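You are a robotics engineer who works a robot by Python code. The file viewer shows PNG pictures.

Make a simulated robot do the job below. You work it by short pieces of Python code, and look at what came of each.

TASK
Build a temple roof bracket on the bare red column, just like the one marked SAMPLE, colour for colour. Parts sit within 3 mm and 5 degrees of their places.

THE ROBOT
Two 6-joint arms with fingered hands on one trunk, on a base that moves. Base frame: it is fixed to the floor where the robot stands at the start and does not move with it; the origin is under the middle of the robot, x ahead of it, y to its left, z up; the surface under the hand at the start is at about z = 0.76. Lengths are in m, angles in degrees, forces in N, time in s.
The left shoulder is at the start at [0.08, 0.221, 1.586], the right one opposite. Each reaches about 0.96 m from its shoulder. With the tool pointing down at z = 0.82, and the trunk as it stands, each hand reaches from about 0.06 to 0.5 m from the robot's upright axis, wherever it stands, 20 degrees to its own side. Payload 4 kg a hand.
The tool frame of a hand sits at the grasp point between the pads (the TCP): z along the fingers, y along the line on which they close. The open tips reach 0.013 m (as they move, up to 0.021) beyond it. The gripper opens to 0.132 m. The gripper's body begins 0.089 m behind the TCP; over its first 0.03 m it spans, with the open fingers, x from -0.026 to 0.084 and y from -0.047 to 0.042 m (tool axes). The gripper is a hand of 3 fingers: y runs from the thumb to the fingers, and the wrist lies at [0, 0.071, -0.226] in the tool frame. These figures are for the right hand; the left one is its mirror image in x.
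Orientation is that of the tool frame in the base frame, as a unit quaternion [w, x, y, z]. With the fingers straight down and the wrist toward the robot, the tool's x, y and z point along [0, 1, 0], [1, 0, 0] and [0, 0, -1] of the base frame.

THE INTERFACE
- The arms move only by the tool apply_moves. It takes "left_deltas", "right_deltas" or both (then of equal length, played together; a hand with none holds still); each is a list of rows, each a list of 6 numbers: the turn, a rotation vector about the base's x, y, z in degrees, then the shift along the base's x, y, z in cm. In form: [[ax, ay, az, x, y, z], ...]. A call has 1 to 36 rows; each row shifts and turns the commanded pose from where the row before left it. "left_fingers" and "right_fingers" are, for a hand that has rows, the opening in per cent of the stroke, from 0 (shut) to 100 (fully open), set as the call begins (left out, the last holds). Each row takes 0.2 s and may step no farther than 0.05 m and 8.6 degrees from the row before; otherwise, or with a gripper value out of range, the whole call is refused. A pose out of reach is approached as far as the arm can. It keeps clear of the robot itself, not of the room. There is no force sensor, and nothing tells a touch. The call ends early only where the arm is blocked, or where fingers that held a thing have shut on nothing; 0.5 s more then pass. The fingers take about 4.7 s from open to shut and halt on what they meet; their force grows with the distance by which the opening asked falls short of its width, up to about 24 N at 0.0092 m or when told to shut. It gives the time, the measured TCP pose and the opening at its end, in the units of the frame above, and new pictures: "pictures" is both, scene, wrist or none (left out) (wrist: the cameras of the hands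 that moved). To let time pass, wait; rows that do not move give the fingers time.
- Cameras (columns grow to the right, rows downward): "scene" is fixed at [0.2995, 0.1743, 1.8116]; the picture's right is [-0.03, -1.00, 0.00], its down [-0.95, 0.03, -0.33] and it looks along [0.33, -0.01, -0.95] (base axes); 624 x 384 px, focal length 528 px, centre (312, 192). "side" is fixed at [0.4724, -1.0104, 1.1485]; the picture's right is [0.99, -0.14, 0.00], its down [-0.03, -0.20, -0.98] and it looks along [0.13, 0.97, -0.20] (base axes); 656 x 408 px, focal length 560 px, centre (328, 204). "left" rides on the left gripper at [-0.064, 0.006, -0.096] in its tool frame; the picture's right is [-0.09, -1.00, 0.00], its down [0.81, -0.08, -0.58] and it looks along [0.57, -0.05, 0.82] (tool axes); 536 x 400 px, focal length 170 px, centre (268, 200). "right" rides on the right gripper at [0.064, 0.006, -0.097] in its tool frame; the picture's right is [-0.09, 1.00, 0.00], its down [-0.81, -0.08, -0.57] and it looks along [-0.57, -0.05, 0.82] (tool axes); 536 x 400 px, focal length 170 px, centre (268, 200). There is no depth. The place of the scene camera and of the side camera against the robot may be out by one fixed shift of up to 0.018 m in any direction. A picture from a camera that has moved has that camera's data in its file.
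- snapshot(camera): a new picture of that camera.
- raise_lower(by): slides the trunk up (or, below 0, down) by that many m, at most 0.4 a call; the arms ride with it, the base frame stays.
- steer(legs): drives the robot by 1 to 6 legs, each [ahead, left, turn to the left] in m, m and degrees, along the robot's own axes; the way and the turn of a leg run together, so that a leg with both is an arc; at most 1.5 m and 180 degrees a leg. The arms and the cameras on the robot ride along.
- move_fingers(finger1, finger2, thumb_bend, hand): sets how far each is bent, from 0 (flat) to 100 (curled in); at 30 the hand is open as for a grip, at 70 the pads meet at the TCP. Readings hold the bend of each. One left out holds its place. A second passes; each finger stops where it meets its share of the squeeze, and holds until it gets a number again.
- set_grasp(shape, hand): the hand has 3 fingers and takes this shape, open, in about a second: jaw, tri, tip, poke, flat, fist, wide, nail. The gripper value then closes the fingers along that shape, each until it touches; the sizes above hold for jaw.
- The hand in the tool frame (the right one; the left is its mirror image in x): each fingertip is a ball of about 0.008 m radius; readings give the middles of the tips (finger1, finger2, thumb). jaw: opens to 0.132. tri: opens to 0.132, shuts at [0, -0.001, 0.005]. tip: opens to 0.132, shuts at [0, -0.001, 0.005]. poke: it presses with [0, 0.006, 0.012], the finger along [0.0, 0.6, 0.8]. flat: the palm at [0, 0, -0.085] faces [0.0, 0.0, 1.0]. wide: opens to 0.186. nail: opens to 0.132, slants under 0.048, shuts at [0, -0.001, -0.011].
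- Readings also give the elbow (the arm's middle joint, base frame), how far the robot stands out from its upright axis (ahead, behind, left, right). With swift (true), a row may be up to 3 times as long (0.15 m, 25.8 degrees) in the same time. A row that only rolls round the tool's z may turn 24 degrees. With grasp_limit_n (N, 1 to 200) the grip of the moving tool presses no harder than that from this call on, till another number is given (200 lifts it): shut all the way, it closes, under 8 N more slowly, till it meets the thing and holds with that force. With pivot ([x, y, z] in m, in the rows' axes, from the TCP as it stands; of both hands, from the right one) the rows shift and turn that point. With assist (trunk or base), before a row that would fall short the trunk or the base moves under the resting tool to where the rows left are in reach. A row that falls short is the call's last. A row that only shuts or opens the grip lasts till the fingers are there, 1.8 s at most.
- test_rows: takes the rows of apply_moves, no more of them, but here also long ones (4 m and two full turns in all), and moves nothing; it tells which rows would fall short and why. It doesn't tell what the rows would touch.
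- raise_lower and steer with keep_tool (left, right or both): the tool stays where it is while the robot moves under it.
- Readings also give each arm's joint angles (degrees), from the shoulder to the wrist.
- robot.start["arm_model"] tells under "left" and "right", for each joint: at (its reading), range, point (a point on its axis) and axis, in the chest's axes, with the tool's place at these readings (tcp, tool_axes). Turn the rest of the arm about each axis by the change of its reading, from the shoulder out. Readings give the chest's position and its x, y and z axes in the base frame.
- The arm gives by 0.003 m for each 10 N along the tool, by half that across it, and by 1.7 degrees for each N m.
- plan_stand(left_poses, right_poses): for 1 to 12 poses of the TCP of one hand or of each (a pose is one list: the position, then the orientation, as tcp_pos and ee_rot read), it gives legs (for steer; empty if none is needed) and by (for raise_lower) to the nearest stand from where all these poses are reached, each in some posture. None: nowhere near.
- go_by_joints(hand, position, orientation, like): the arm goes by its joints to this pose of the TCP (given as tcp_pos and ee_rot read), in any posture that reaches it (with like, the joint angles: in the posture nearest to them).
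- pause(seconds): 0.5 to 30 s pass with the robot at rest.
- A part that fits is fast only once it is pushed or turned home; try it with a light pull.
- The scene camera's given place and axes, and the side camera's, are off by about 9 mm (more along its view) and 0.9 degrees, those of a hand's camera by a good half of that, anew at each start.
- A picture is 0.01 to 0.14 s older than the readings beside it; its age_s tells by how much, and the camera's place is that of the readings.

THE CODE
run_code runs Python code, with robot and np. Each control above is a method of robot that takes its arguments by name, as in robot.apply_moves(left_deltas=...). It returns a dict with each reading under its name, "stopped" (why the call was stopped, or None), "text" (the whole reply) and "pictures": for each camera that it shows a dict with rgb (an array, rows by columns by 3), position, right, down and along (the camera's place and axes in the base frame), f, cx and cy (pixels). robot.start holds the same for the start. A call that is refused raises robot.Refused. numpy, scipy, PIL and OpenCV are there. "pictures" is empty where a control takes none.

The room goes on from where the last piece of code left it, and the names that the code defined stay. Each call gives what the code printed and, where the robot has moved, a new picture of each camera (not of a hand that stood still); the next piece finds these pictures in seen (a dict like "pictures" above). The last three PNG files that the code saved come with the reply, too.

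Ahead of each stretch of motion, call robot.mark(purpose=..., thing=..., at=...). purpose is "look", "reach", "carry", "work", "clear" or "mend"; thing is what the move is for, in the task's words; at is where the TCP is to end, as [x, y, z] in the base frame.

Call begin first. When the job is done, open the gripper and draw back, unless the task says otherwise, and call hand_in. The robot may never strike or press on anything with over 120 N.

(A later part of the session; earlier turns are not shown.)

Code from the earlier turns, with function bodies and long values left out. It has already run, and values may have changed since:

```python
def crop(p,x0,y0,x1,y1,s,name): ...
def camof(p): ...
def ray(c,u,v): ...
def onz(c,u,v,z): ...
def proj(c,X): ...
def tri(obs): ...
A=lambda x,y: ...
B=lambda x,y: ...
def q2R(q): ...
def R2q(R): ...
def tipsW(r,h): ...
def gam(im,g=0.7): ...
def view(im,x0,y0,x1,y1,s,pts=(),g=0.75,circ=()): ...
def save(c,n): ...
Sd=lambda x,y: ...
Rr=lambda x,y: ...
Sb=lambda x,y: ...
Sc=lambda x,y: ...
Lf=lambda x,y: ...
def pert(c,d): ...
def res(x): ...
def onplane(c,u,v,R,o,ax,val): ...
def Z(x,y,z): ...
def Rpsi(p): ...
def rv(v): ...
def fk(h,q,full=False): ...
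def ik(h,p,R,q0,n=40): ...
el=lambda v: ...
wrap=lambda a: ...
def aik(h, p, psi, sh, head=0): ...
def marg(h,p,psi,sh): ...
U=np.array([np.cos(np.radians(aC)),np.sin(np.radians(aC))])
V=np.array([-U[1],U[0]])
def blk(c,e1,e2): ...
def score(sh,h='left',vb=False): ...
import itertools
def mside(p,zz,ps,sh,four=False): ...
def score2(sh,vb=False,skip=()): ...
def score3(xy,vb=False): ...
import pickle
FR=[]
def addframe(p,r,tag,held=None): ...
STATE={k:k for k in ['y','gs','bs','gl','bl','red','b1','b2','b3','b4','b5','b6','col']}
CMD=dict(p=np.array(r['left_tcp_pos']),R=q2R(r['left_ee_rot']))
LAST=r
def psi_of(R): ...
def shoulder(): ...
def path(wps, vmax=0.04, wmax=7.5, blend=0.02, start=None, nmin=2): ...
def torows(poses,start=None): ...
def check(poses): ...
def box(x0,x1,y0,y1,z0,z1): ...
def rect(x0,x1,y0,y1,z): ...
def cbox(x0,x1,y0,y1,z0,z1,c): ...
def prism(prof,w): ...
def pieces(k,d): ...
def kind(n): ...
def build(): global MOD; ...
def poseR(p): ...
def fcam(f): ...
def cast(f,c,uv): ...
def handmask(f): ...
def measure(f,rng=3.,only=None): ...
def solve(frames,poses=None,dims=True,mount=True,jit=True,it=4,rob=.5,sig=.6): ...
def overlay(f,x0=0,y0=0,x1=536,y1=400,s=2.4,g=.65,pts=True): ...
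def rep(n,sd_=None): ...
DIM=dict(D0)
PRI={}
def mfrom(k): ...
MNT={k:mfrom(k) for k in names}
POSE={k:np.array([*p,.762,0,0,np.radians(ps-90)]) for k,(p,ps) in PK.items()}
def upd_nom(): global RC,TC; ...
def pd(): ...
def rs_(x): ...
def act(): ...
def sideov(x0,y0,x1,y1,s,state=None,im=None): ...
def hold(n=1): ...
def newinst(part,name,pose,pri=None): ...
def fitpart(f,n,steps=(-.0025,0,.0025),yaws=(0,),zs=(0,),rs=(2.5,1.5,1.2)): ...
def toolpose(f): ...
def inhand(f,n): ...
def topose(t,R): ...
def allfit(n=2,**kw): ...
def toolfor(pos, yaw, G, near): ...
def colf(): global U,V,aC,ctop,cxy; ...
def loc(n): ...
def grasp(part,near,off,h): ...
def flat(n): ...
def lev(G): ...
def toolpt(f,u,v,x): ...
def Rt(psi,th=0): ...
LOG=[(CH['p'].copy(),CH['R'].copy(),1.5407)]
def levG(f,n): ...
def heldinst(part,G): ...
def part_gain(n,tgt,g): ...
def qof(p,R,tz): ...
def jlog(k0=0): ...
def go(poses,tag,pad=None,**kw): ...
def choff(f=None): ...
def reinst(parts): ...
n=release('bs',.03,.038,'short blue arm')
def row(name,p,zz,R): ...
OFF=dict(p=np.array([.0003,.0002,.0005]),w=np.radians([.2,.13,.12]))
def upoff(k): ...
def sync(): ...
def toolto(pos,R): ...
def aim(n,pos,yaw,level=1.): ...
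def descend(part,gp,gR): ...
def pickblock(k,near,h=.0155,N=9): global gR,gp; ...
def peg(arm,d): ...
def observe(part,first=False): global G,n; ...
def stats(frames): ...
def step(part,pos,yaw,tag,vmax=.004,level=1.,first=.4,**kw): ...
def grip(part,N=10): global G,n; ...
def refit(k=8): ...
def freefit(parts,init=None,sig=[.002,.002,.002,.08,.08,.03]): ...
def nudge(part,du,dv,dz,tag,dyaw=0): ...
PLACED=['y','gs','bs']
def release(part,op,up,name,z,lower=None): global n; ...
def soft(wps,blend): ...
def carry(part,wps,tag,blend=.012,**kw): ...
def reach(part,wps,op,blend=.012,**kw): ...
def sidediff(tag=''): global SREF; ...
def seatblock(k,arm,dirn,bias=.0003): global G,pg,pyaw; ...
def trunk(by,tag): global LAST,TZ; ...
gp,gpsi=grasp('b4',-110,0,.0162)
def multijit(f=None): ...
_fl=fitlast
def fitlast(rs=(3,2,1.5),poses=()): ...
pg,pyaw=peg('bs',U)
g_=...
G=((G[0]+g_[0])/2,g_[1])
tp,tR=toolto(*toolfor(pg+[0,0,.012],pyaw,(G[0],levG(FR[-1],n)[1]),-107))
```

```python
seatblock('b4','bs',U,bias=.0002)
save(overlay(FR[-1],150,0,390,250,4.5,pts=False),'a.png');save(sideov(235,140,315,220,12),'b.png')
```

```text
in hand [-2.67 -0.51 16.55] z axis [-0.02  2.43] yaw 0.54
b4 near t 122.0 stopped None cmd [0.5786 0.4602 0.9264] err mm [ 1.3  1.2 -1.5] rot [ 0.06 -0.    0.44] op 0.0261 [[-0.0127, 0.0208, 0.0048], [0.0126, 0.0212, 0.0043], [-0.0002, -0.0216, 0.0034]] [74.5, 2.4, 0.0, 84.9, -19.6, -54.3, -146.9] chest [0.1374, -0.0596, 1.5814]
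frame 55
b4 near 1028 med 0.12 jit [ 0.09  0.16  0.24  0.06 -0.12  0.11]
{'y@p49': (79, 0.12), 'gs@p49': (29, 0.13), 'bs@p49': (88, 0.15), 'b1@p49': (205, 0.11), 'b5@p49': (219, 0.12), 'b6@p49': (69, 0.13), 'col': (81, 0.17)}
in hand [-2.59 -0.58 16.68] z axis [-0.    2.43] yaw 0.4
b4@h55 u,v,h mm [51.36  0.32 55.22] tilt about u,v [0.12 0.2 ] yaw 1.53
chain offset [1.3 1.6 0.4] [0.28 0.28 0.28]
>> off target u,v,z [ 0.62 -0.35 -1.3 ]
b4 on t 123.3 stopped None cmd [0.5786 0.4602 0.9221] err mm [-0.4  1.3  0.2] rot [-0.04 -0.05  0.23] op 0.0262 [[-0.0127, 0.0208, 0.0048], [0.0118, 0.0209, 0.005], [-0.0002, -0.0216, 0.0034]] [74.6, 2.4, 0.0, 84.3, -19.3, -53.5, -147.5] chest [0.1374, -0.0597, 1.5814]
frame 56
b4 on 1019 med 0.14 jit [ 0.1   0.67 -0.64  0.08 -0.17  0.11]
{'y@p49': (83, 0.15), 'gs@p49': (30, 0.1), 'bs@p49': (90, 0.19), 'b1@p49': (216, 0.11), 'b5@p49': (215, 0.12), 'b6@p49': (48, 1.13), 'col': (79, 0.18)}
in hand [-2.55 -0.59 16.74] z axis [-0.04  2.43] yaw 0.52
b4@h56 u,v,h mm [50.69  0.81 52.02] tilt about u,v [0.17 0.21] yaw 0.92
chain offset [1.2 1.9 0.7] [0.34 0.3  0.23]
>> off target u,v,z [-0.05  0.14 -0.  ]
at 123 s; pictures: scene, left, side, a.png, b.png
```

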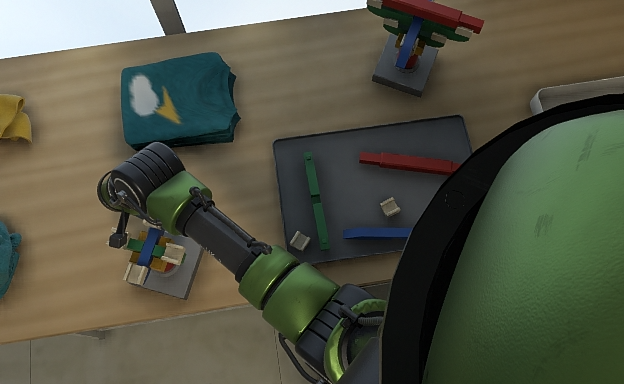

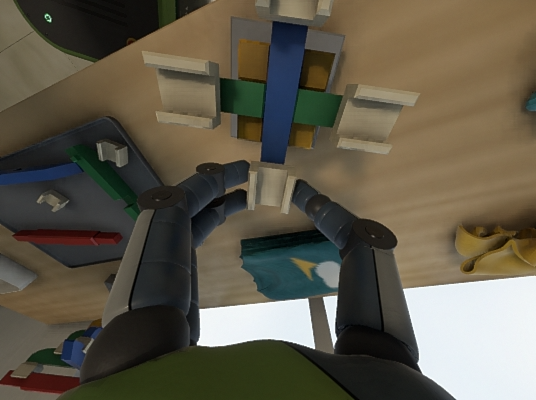

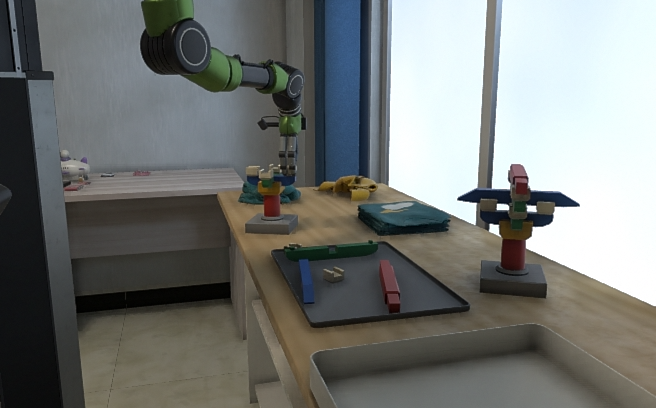

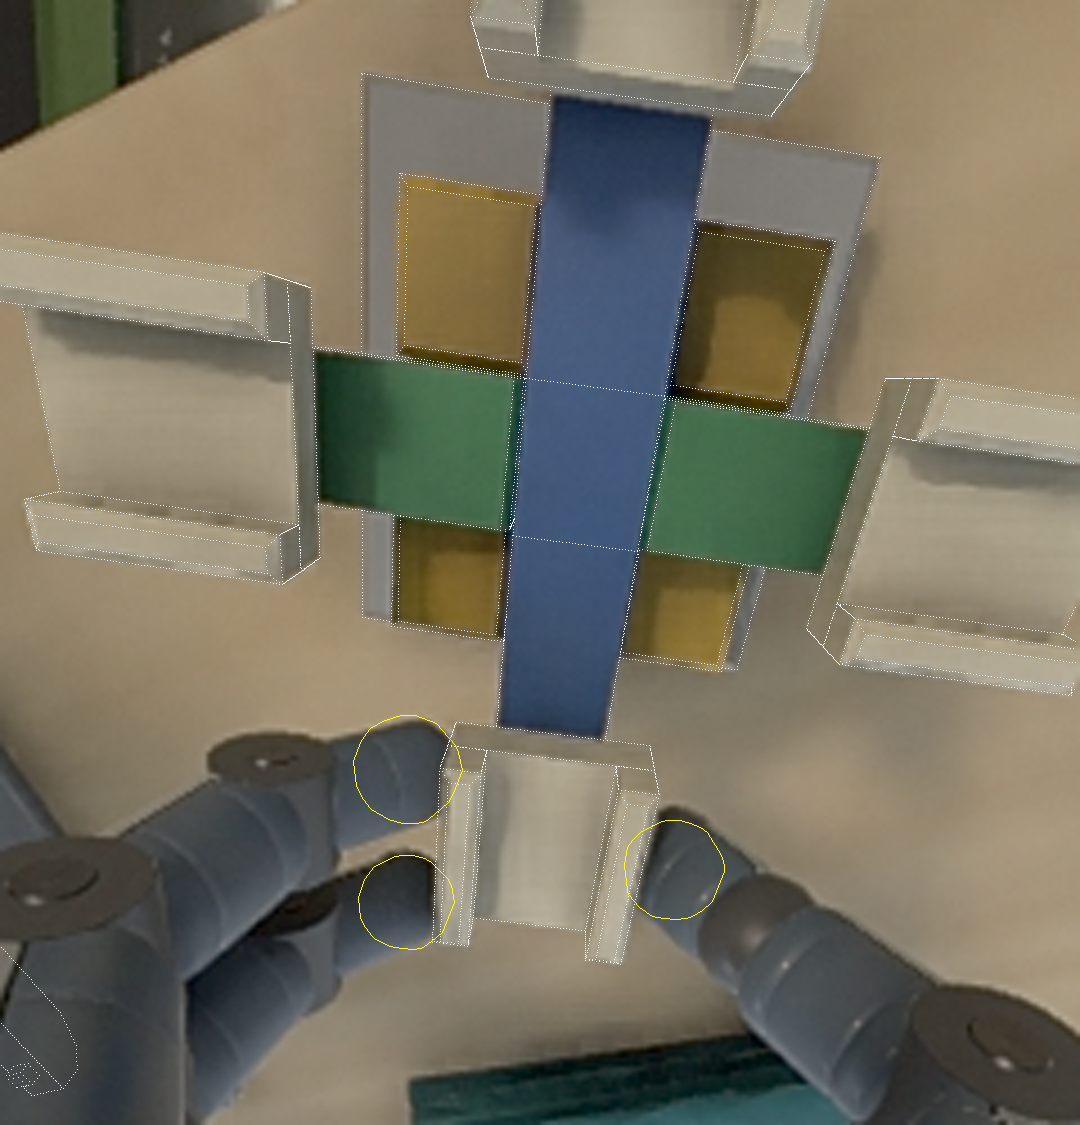

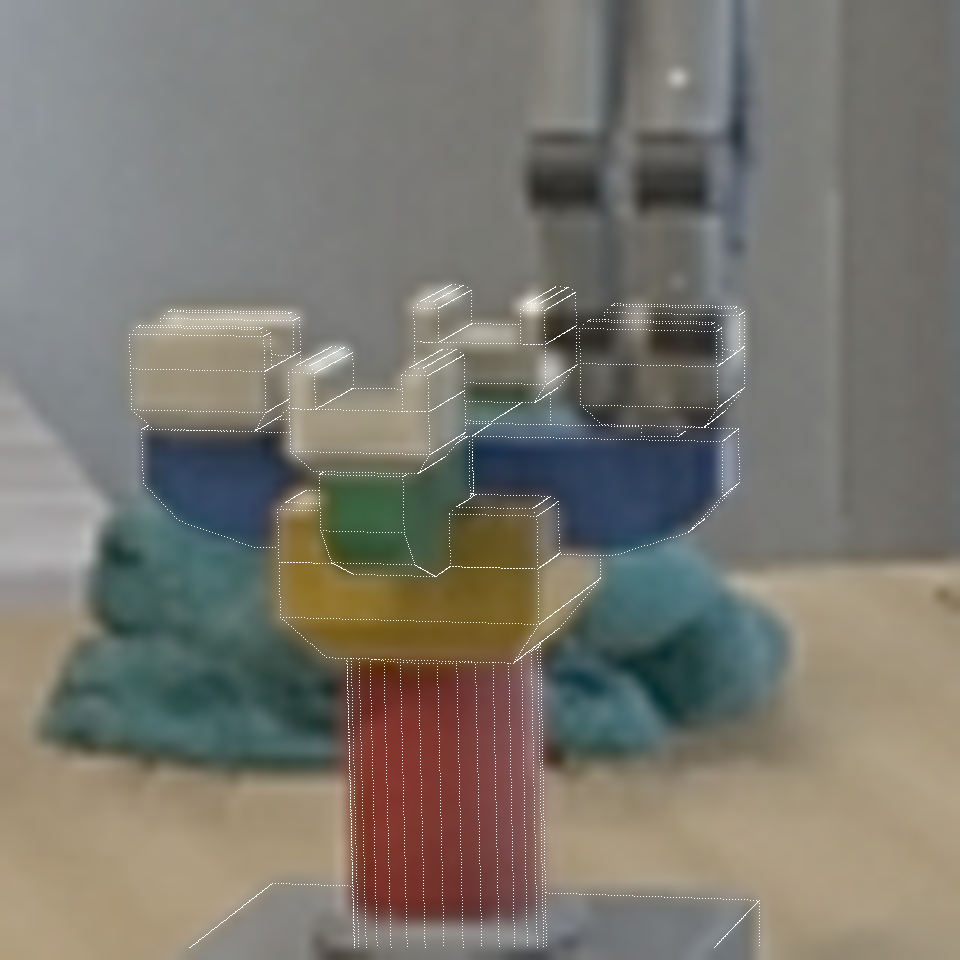

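```python
release('b4',.04,.04,'small cream block',pg[2],lower=[0,0,-.0026])
sd_=allfit(1)
for k in PLACED: loc(STATE[k])
pd();print(RC@MNT['left'][:3],MNT['left'][3:])
save(overlay(FR[-1],150,0,390,250,4.5,pts=False),'a.png');save(sideov(235,140,315,220,12),'b.png')
pickle.dump((FR,POSE,PRI,DIM,MNT,STATE,LOG),open('state.pkl','wb'))
```

```text
seat t 124.2 stopped None cmd [0.5785 0.4603 0.9195] err mm [ 0.6 -0.9  0.2] rot [-0.09 -0.07  0.21] op 0.0272 [[-0.0127, 0.0208, 0.0048], [0.0116, 0.022, 0.005], [-0.0003, -0.0202, 0.0034]] [74.6, 2.5, 0.0, 83.7, -19.5, -53.1, -147.2] chest [0.1374, -0.0596, 1.5814]
open t 125.4 stopped None cmd [0.5785 0.4603 0.9195] err mm [ 0.5 -0.8  0.3] rot [-0.09 -0.07  0.21] op 0.0394 [[-0.0123, 0.0279, 0.0052], [0.0119, 0.0274, 0.0046], [-0.0006, -0.029, 0.0046]] [74.6, 2.5, 0.0, 83.7, -19.5, -53.1, -147.2] chest [0.1374, -0.0597, 1.5814]
above b4 t 126.9 stopped None cmd [0.5785 0.4603 0.9595] err mm [-0.1 -1.7  0.7] rot [-0.09 -0.07  0.21] op 0.0398 [[-0.0123, 0.0279, 0.0052], [0.0119, 0.0274, 0.0046], [-0.0006, -0.029, 0.0046]] [74.5, 1.5, 0.0, 91.7, -18.1, -59.7, -149.8] chest [0.1374, -0.0596, 1.5814]
frame 57
above b4 701 med 0.13 jit [-0.12 -0.09 -1.02  0.08 -0.    0.09]
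y@p57 u,v,h mm [ 0.24 -0.26  0.54] tilt about u,v [-0.07 -0.01] yaw 0.19
gs@p57 u,v,h mm [ 0.31 -0.34 22.95] tilt about u,v [ 0.01 -0.01] yaw 0.27
bs@p57 u,v,h mm [ 0.39 -0.2  22.67] tilt about u,v [ 0.   -0.01] yaw 0.48
b1@p57 u,v,h mm [ 0.55 49.66 48.65] tilt about u,v [ 0.01 -0.01] yaw 0.46
b5@p57 u,v,h mm [  0.68 -50.76  48.78] tilt about u,v [ 0.01 -0.  ] yaw 0.09
b6@p57 u,v,h mm [-50.53  -1.13  49.13] tilt about u,v [-0.02 -0.02] yaw 0.96
b4@p57 u,v,h mm [51.04  0.27 48.38] tilt about u,v [-0.    0.07] yaw 0.81
y@p57 u,v,h mm [ 0.22 -0.26  0.54] tilt about u,v [-0.07 -0.01] yaw 0.22
gs@p57 u,v,h mm [ 0.3  -0.33 22.94] tilt about u,v [ 0.01 -0.  ] yaw 0.3
bs@p57 u,v,h mm [ 0.35 -0.2  22.67] tilt about u,v [ 0.   -0.01] yaw 0.51
b1@p57 u,v,h mm [ 0.51 49.66 48.65] tilt about u,v [ 0.01 -0.01] yaw 0.49
b5@p57 u,v,h mm [  0.71 -50.76  48.8 ] tilt about u,v [ 0.01 -0.  ] yaw 0.13
b6@p57 u,v,h mm [-50.54  -1.18  49.12] tilt about u,v [-0.02 -0.02] yaw 1.0
b4@p57 u,v,h mm [51.02  0.24 48.49] tilt about u,v [-0.  0.] yaw 0.8
{'aw': 18.2, 'ah': 25.8, 'Ls': 130.3, 'Ll': 209.8, 'nw': 18.9, 'nd': 13.2, 'ps': 50.1, 'pl': 90.0, 'pw': 8.1, 'ph': 7.0, 'yw': 57.8, 'yh': 35.4, 'yf': 22.4, 'yg': 18.9, 'yb': 42.0, 'yt': 10.3, 'bw': 30.2, 'bL': 30.2, 'bh': 22.9, 'bf': 13.9, 'bg': 18.9, 'bb': 22.8, 'bt': 4.8, 'lt': 108.0, 'lp': 74.1, 'le': 5.8, 'rL': 118.1, 'rm': 74.3, 'rw': 26.1, 'rh': 23.8, 're': 19.8, 'ch': 1.4, 'qw': 116.2, 'qh': 25.7, 'cr': 21.4, 'cz': 95.0, 'tw': 14.1, 'th': 10.5, 'ae': 12.0, 'a1': 7.9, 'h1': 5.5, 'a2': 24.8, 'zt': 762.6, 'nc': 1.2}
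[-0.0002  0.0006 -0.0042] [ 0.0033 -0.0045 -0.0096]
at 127 s; pictures: scene, left, side, a.png, b.png
```

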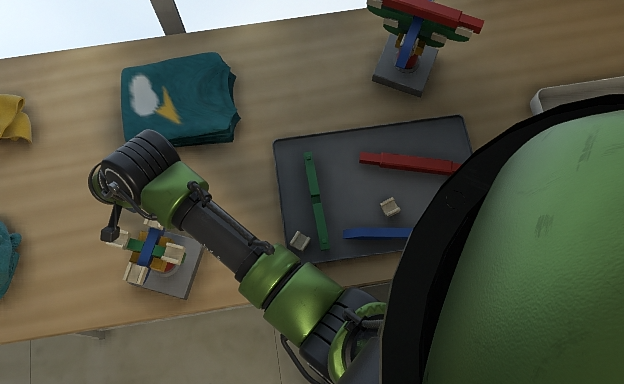

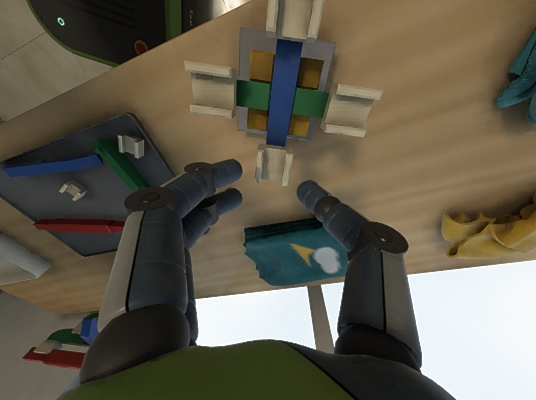

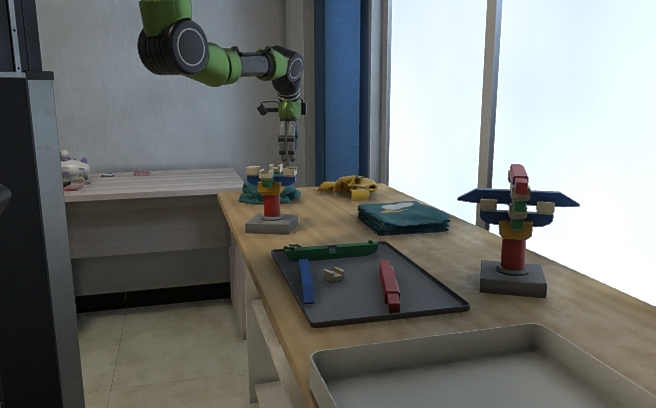

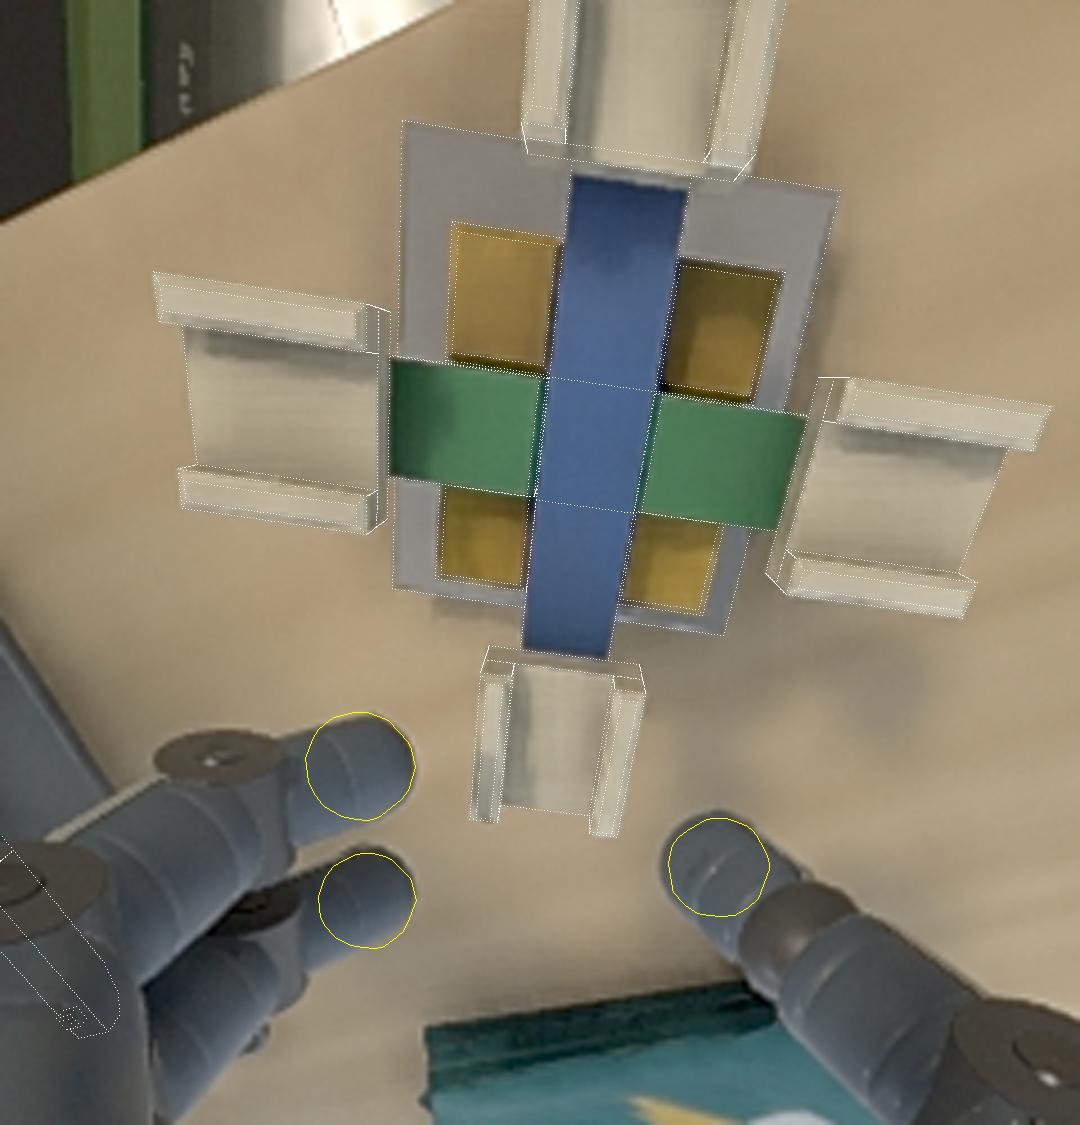

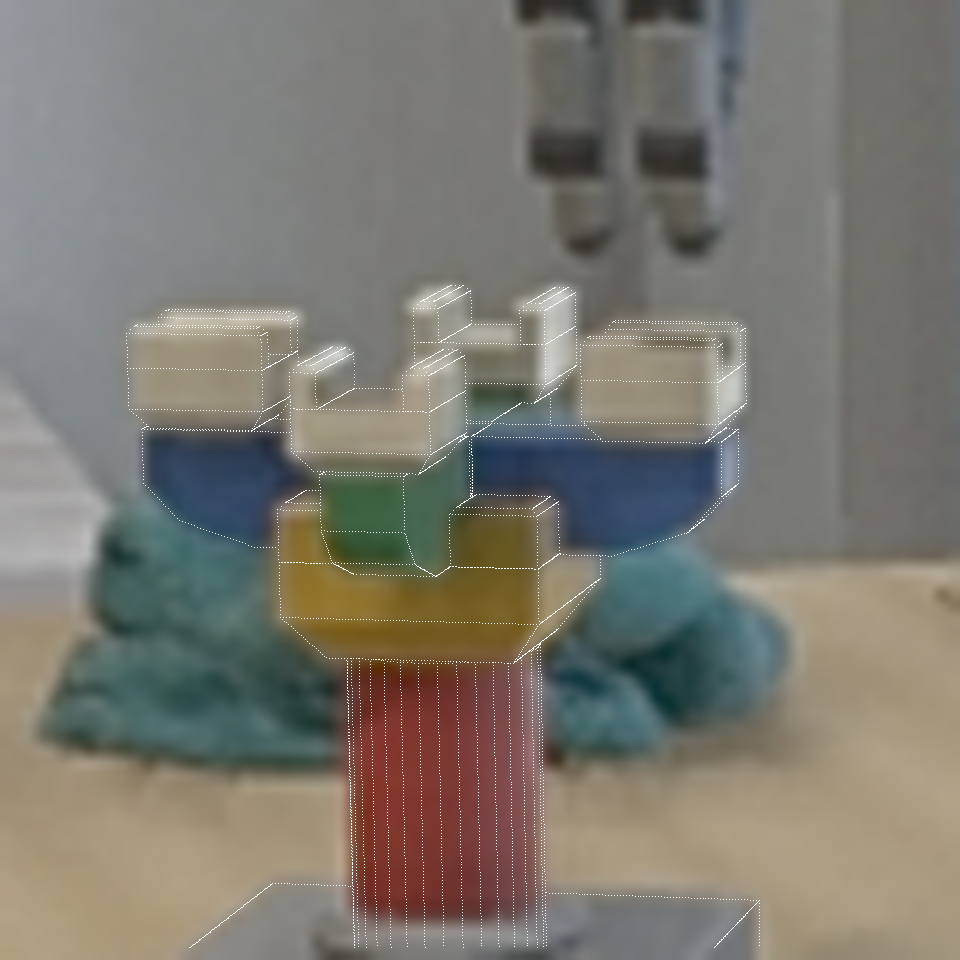

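```python
OFF['p'][:]=[.0003,.0008,.001];OFF['w'][:]=np.radians([.12,.1,.15])
gp,gpsi=grasp('gl',-82,.0262,.0199);gR=Rt(gpsi,4)
robot.mark(purpose="reach",thing="long green arm",at=[float(v) for v in gp])
reach('gl',[((.61,.39,.955),Rt(-100,3)),(gp+[-.003,.015,.05],gR),(gp+[0,0,.026],gR)],.028)
gp,gpsi=grasp('gl',-82,.0262,.0199);gR=Rt(gpsi,4);descend('gl',gp,gR)
save(overlay(FR[-1],150,0,400,290,4,pts=False),'a.png')
```

```text
hover gl t 129.9 stopped None cmd [0.671  0.1807 0.813 ] err mm [ 1.2  2.  -0.1] rot [ 0.09  0.06 -0.09] op 0.0277 [[-0.0118, 0.0219, 0.0048], [0.0113, 0.0217, 0.0057], [-0.0002, -0.0228, 0.0045]] [29.4, 6.1, 0.0, 60.7, -37.5, -74.0, -72.4] chest [0.1368, -0.0604, 1.58]
frame 58
hover gl 627 med 0.1 jit [ 0.44  0.24 -1.1   0.01 -0.08  0.1 ]
hover gl 625 med 0.09 jit [ 0.34  0.25 -1.14  0.   -0.06  0.11]
gl       [645.19 176.96 762.56] [0.   0.   8.25] ('sd', array([0.46, 0.1 , 0.01, 0.01, 0.01, 0.05]))
chain offset [ 1.   2.7 -0.2] [0.1  0.22 0.  ]
at gl t 131.3 stopped None cmd [0.6711 0.1807 0.787 ] err mm [-0.3 -0.  -0.7] rot [ 0.09  0.06 -0.11] op 0.0277 [[-0.0118, 0.0219, 0.0048], [0.0113, 0.0217, 0.0057], [-0.0002, -0.0228, 0.0045]] [29.2, 8.6, 0.0, 52.5, -38.7, -69.6, -68.5] chest [0.1368, -0.0603, 1.58]
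frame 59
at gl 605 med 0.1 jit [-0.74 -0.2   0.32  0.04 -0.09  0.03]
in hand [-24.83  -0.91  24.2 ] z axis [-0.08  3.95] yaw -0.18
off [-1.4194  0.4759 -0.2301]
chain offset [-0.8  2.2  0.1] [ 0.14  0.24 -0.11]
at 131 s; pictures: scene, left, side, a.png
```

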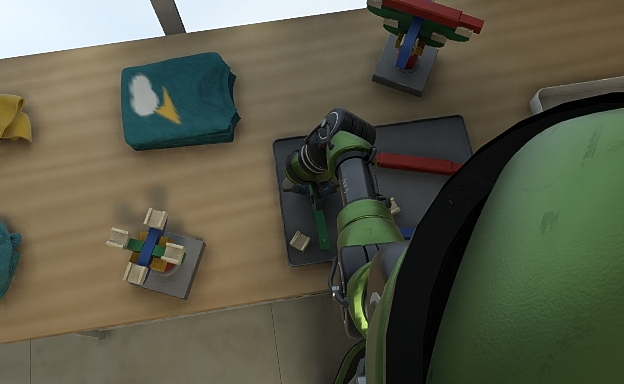

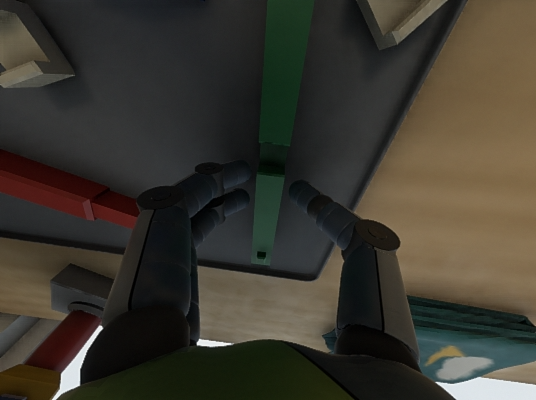

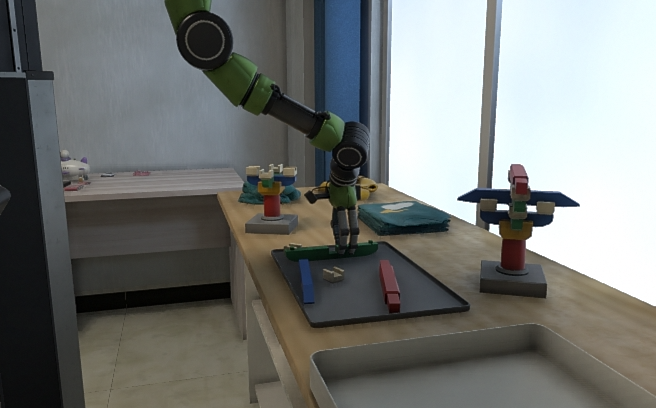

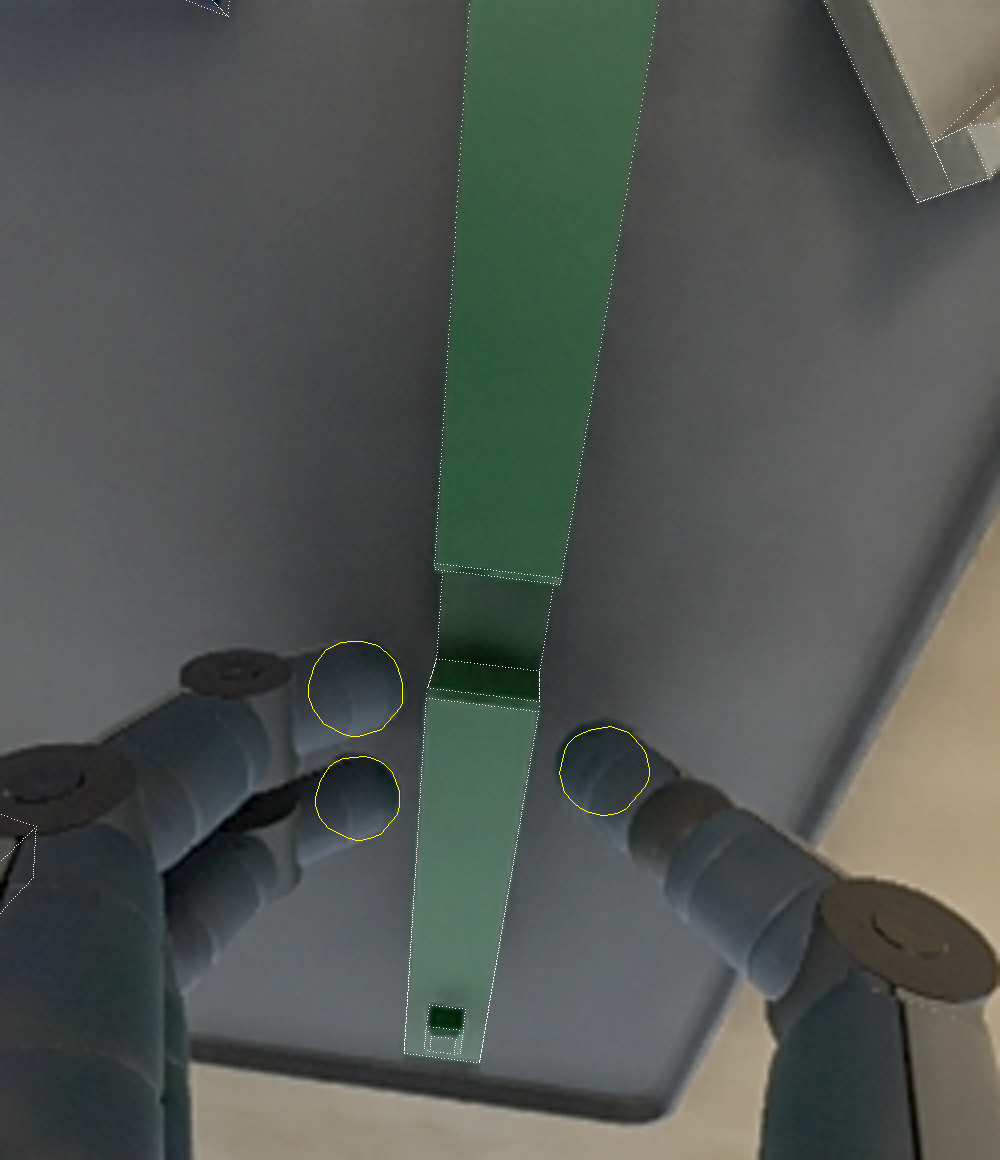

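```python
grip('gl',13);assert .012<LAST['left_opening']<.019
def span(a,b):
    p,q=POSE[STATE[a]],POSE[STATE[b]];d=q[:2]-p[:2]
    return (p[:3]+q[:3])/2+[0,0,DIM['bf']],np.degrees(np.arctan2(d[1],d[0]))
colf();mg,yg_=span('b5','b1');mb,yb_=span('b6','b4')
tg=mg.copy();tg[:2]+=V*((mb[:2]-mg[:2])@V);print(tg,yg_,yb_)
OFF['p'][:]=[.0008,.0012,.0008];OFF['w'][:]=np.radians([.1,.2,.12])
tp,tR=toolto(*toolfor(tg+[0,0,.019],yg_,levG(FR[-1],n),-17))
robot.mark(purpose="carry",thing="long green arm into the two small blocks",at=[float(v) for v in tp-[0,0,.019]])
carry('gl',[(CMD['p']+[0,0,.055],CMD['R']),((.63,.30,.96),Rt(-52,4)),(tp+[.022,-.05,.024],tR),(tp+[0,0,.02],tR),(tp,tR)],'gl over',blend=.015)
save(overlay(FR[-1],150,0,400,290,4,pts=False),'a.png');save(sideov(225,130,325,220,11),'b.png')
```

```text
grip gl t 132.7 stopped None cmd [0.6703 0.181  0.7868] err mm [ 0.4 -0.2 -0.7] rot [0.07 0.01 0.01] op 0.0158 [[-0.0117, 0.0148, 0.0052], [0.0118, 0.0146, 0.0059], [0.0005, -0.015, 0.0023]] [29.2, 8.7, 0.0, 52.4, -38.7, -69.5, -68.5] chest [0.1368, -0.0603, 1.58]
frame 60
grip gl 376 med 0.09 jit [-0.8  -0.19  0.37  0.01 -0.08  0.04]
gl@g60   [646.24 177.43 762.68] [ 0.3  -0.21  7.84] 
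in hand [-23.74  -1.23  23.81] z axis [-0.31  4.19] yaw 0.26
[0.5278 0.4744 0.916 ] 73.02457396512098 -16.290173369392996
gl over t 136.6 stopped None cmd [0.5342 0.4973 0.9588] err mm [-0.4  1.  -0.1] rot [0.25 0.19 0.06] op 0.015 [[-0.0122, 0.0137, 0.0059], [0.0115, 0.0134, 0.0048], [-0.0001, -0.0162, 0.0039]] [78.8, 14.4, 0.0, 75.6, -34.5, -101.6, -73.4] chest [0.1379, -0.06, 1.5799]
frame 61
gl over 321 med 0.2 jit [-0.87  0.5  -1.2   0.02 -0.03  0.06]
{'y@p57': (49, 0.22), 'bs@p57': (46, 0.16), 'b4@p57': (76, 0.16), 'b5@p57': (30, 0.24), 'b6@p57': (64, 0.92), 'col': (55, 0.13)}
in hand [-24.13  -1.94  24.54] z axis [-1.18  4.53] yaw 0.46
gl@h61 u,v,h mm [-0.79  0.27 80.63] tilt about u,v [1.29 0.77] yaw -0.02
chain offset [0.5 2.4 0.7] [0.06 0.26 0.11]
at 137 s; pictures: scene, left, side, a.png, b.png
```

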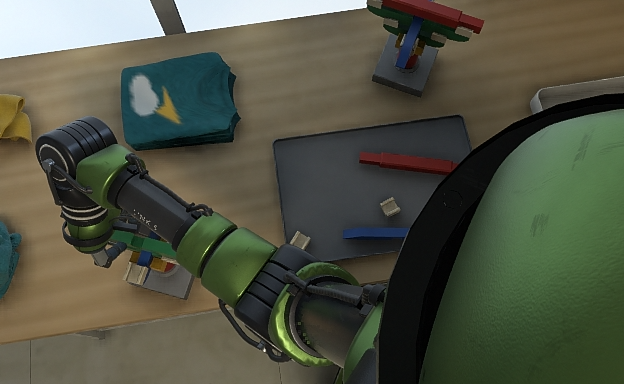

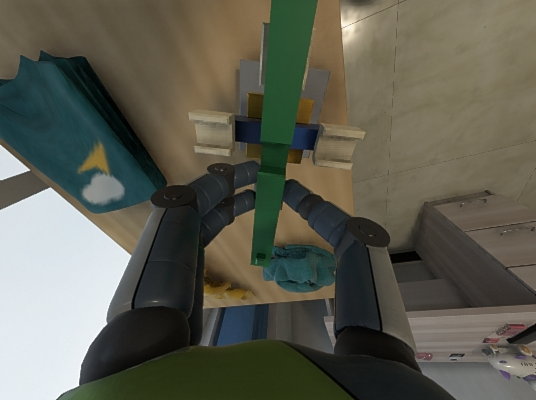

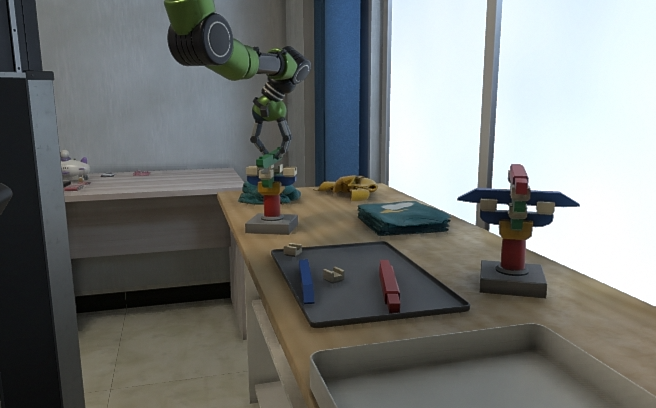

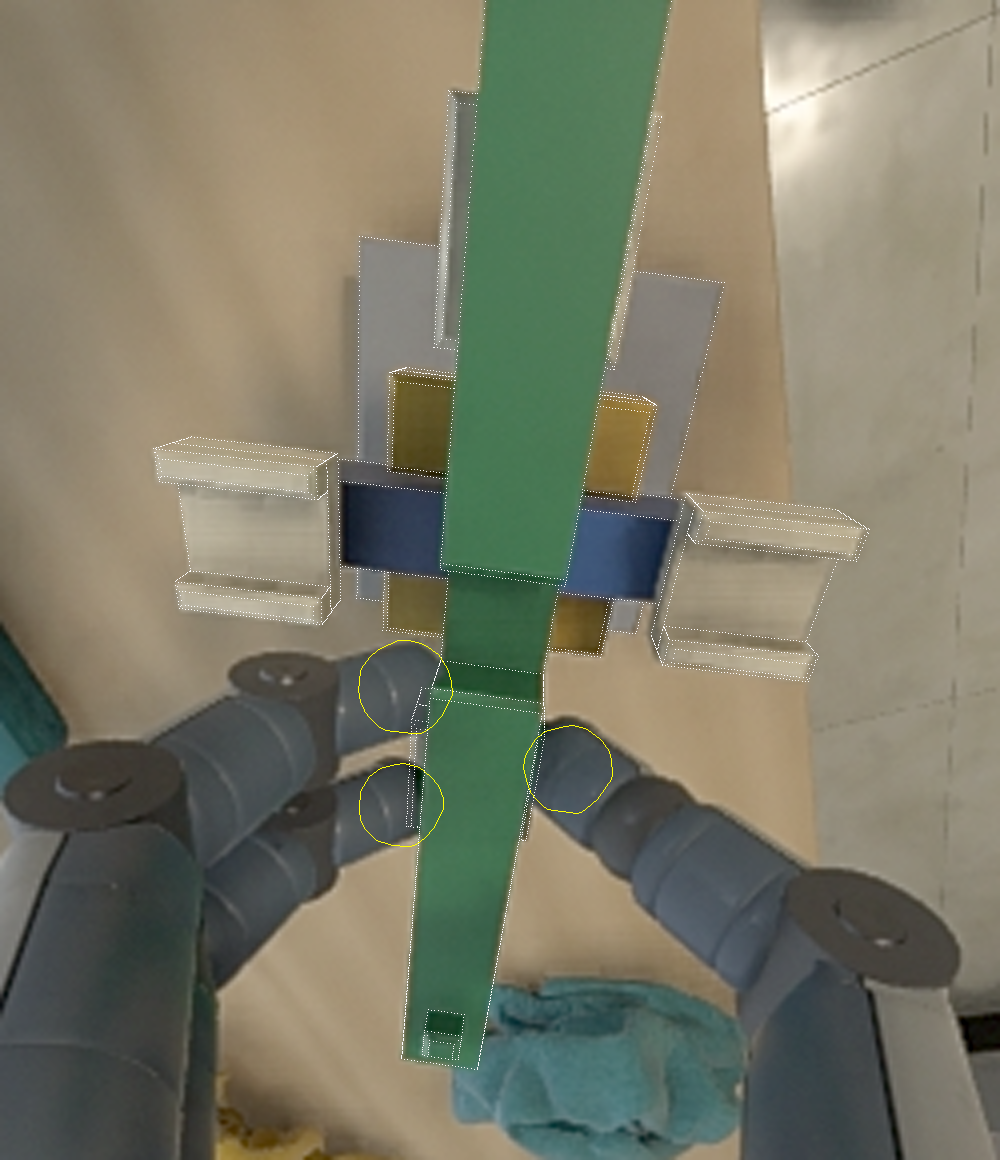

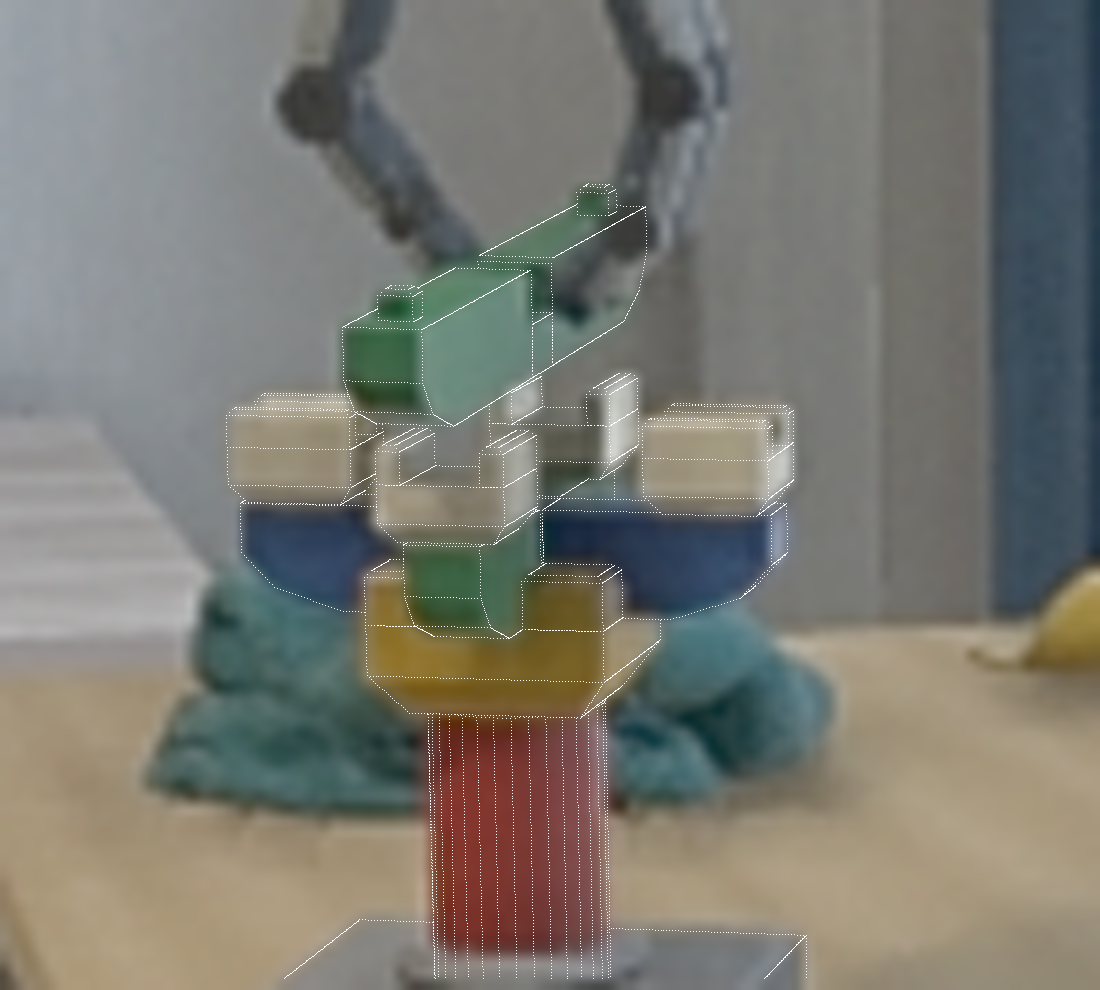

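```python
k=STATE['b6'];POSE[k][:2]+=U*.001;PRI[k][0][:2]=POSE[k][:2]
sd_=allfit(2)
for k in PLACED: loc(STATE[k])
loc(n);G=inhand(FR[-1],n)
mg,yg_=span('b5','b1');mb,yb_=span('b6','b4');tg=mg.copy();tg[:2]+=V*((mb[:2]-mg[:2])@V)
d=step('gl',tg+[0,0,.0105],yg_,'gl mouth',level=.85,first=.4,vmax=.003)
```

```text
y@p57 u,v,h mm [ 0.06 -0.24  0.48] tilt about u,v [-0.06 -0.01] yaw 0.22
gs@p57 u,v,h mm [ 0.18 -0.34 22.93] tilt about u,v [ 0.01 -0.01] yaw 0.3
bs@p57 u,v,h mm [ 0.37 -0.23 22.65] tilt about u,v [ 0.   -0.01] yaw 0.54
b1@p57 u,v,h mm [ 0.35 49.65 48.65] tilt about u,v [ 0.01 -0.01] yaw 0.5
b5@p57 u,v,h mm [  0.57 -50.79  48.81] tilt about u,v [ 0.01 -0.  ] yaw 0.24
b6@p57 u,v,h mm [-49.27  -1.13  48.88] tilt about u,v [-0.02 -0.02] yaw 0.76
b4@p57 u,v,h mm [50.86  0.26 48.61] tilt about u,v [0.   0.01] yaw 0.64
gl@h61 u,v,h mm [-0.78  0.38 80.27] tilt about u,v [1.25 0.74] yaw -0.04
in hand [-24.15  -1.9   24.51] z axis [-1.19  4.52] yaw 0.46
gl mouth t 137.9 stopped None cmd [0.5346 0.4981 0.9506] err mm [ 0.8 -0.7 -0.4] rot [ 0.01  0.01 -0.05] op 0.015 [[-0.0122, 0.0137, 0.0059], [0.0115, 0.0134, 0.0048], [-0.0001, -0.0162, 0.0039]] [79.2, 15.1, 0.0, 73.2, -33.5, -100.8, -73.2] chest [0.138, -0.06, 1.5799]
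frame 62
gl mouth 367 med 0.15 jit [ 0.25 -0.76  0.97  0.12  0.03 -0.  ]
{'y@p57': (55, 0.19), 'bs@p57': (49, 0.12), 'b1@p57': (5, 0.24), 'b4@p57': (80, 0.15), 'b5@p57': (43, 0.12), 'b6@p57': (79, 0.13), 'col': (55, 0.19)}
in hand [-24.18  -1.98  24.51] z axis [-1.26  4.65] yaw 0.47
gl@h62 u,v,h mm [ 0.16 -0.66 72.13] tilt about u,v [0.2  0.31] yaw -0.04
chain offset [ 0.4  1.9 -0.2] [ 0.04  0.33 -0.05]
>> off target u,v,z [-0.3  -0.23 -0.94]
at 138 s; pictures: scene, left, side
```

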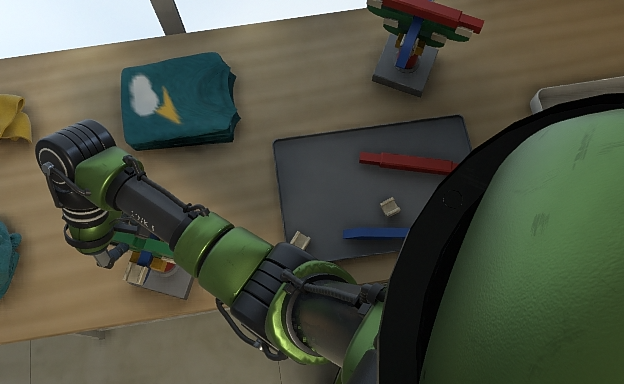

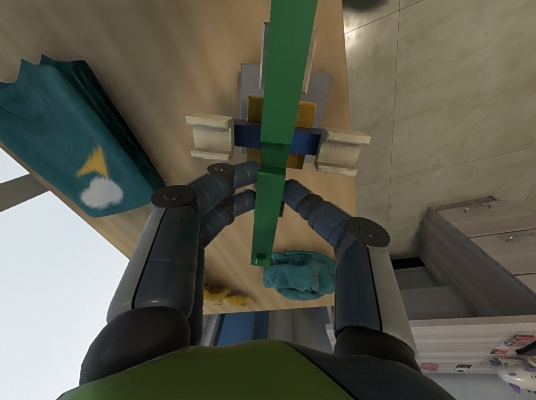

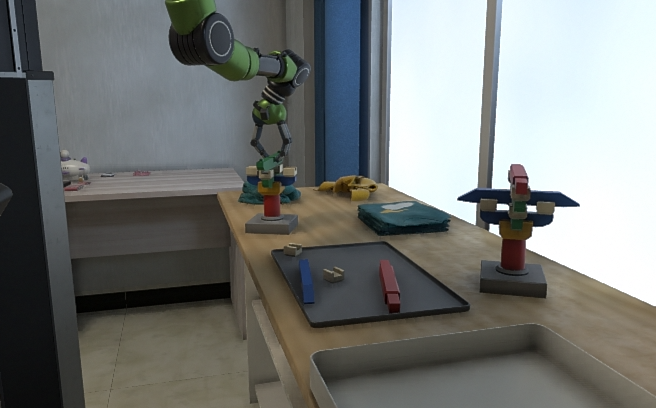

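```python
d=step('gl',tg+[0,0,.003],yg_-.1,'gl in',level=0,first=.03,vmax=.0025)
save(overlay(FR[-1],150,0,400,290,4,pts=False),'a.png');save(sideov(225,130,325,220,11),'b.png')
```

```text
gl in t 139.2 stopped None cmd [0.5348 0.4981 0.9431] err mm [ 0.8 -1.3 -0.3] rot [ 0.04 -0.07 -0.11] op 0.015 [[-0.0122, 0.0137, 0.0059], [0.0115, 0.0134, 0.0048], [-0.0001, -0.0162, 0.0039]] [79.2, 15.3, 0.0, 71.7, -33.3, -99.7, -72.5] chest [0.138, -0.06, 1.5799]
frame 63
gl in 406 med 0.17 jit [ 0.37  1.6  -0.58  0.05  0.07  0.01]
{'y@p57': (56, 0.17), 'bs@p57': (52, 0.11), 'b1@p57': (8, 0.23), 'b4@p57': (77, 0.16), 'b5@p57': (52, 0.35), 'b6@p57': (105, 0.14), 'col': (55, 0.2)}
in hand [-24.19  -2.02  24.41] z axis [-1.19  4.69] yaw 0.48
gl@h63 u,v,h mm [ 0.65 -0.14 65.33] tilt about u,v [0.18 0.39] yaw -0.03
chain offset [ 0.8  2.1 -0.4] [ 0.1   0.34 -0.06]
>> off target u,v,z [ 0.19  0.29 -0.23]
at 139 s; pictures: scene, left, side, a.png, b.png
```

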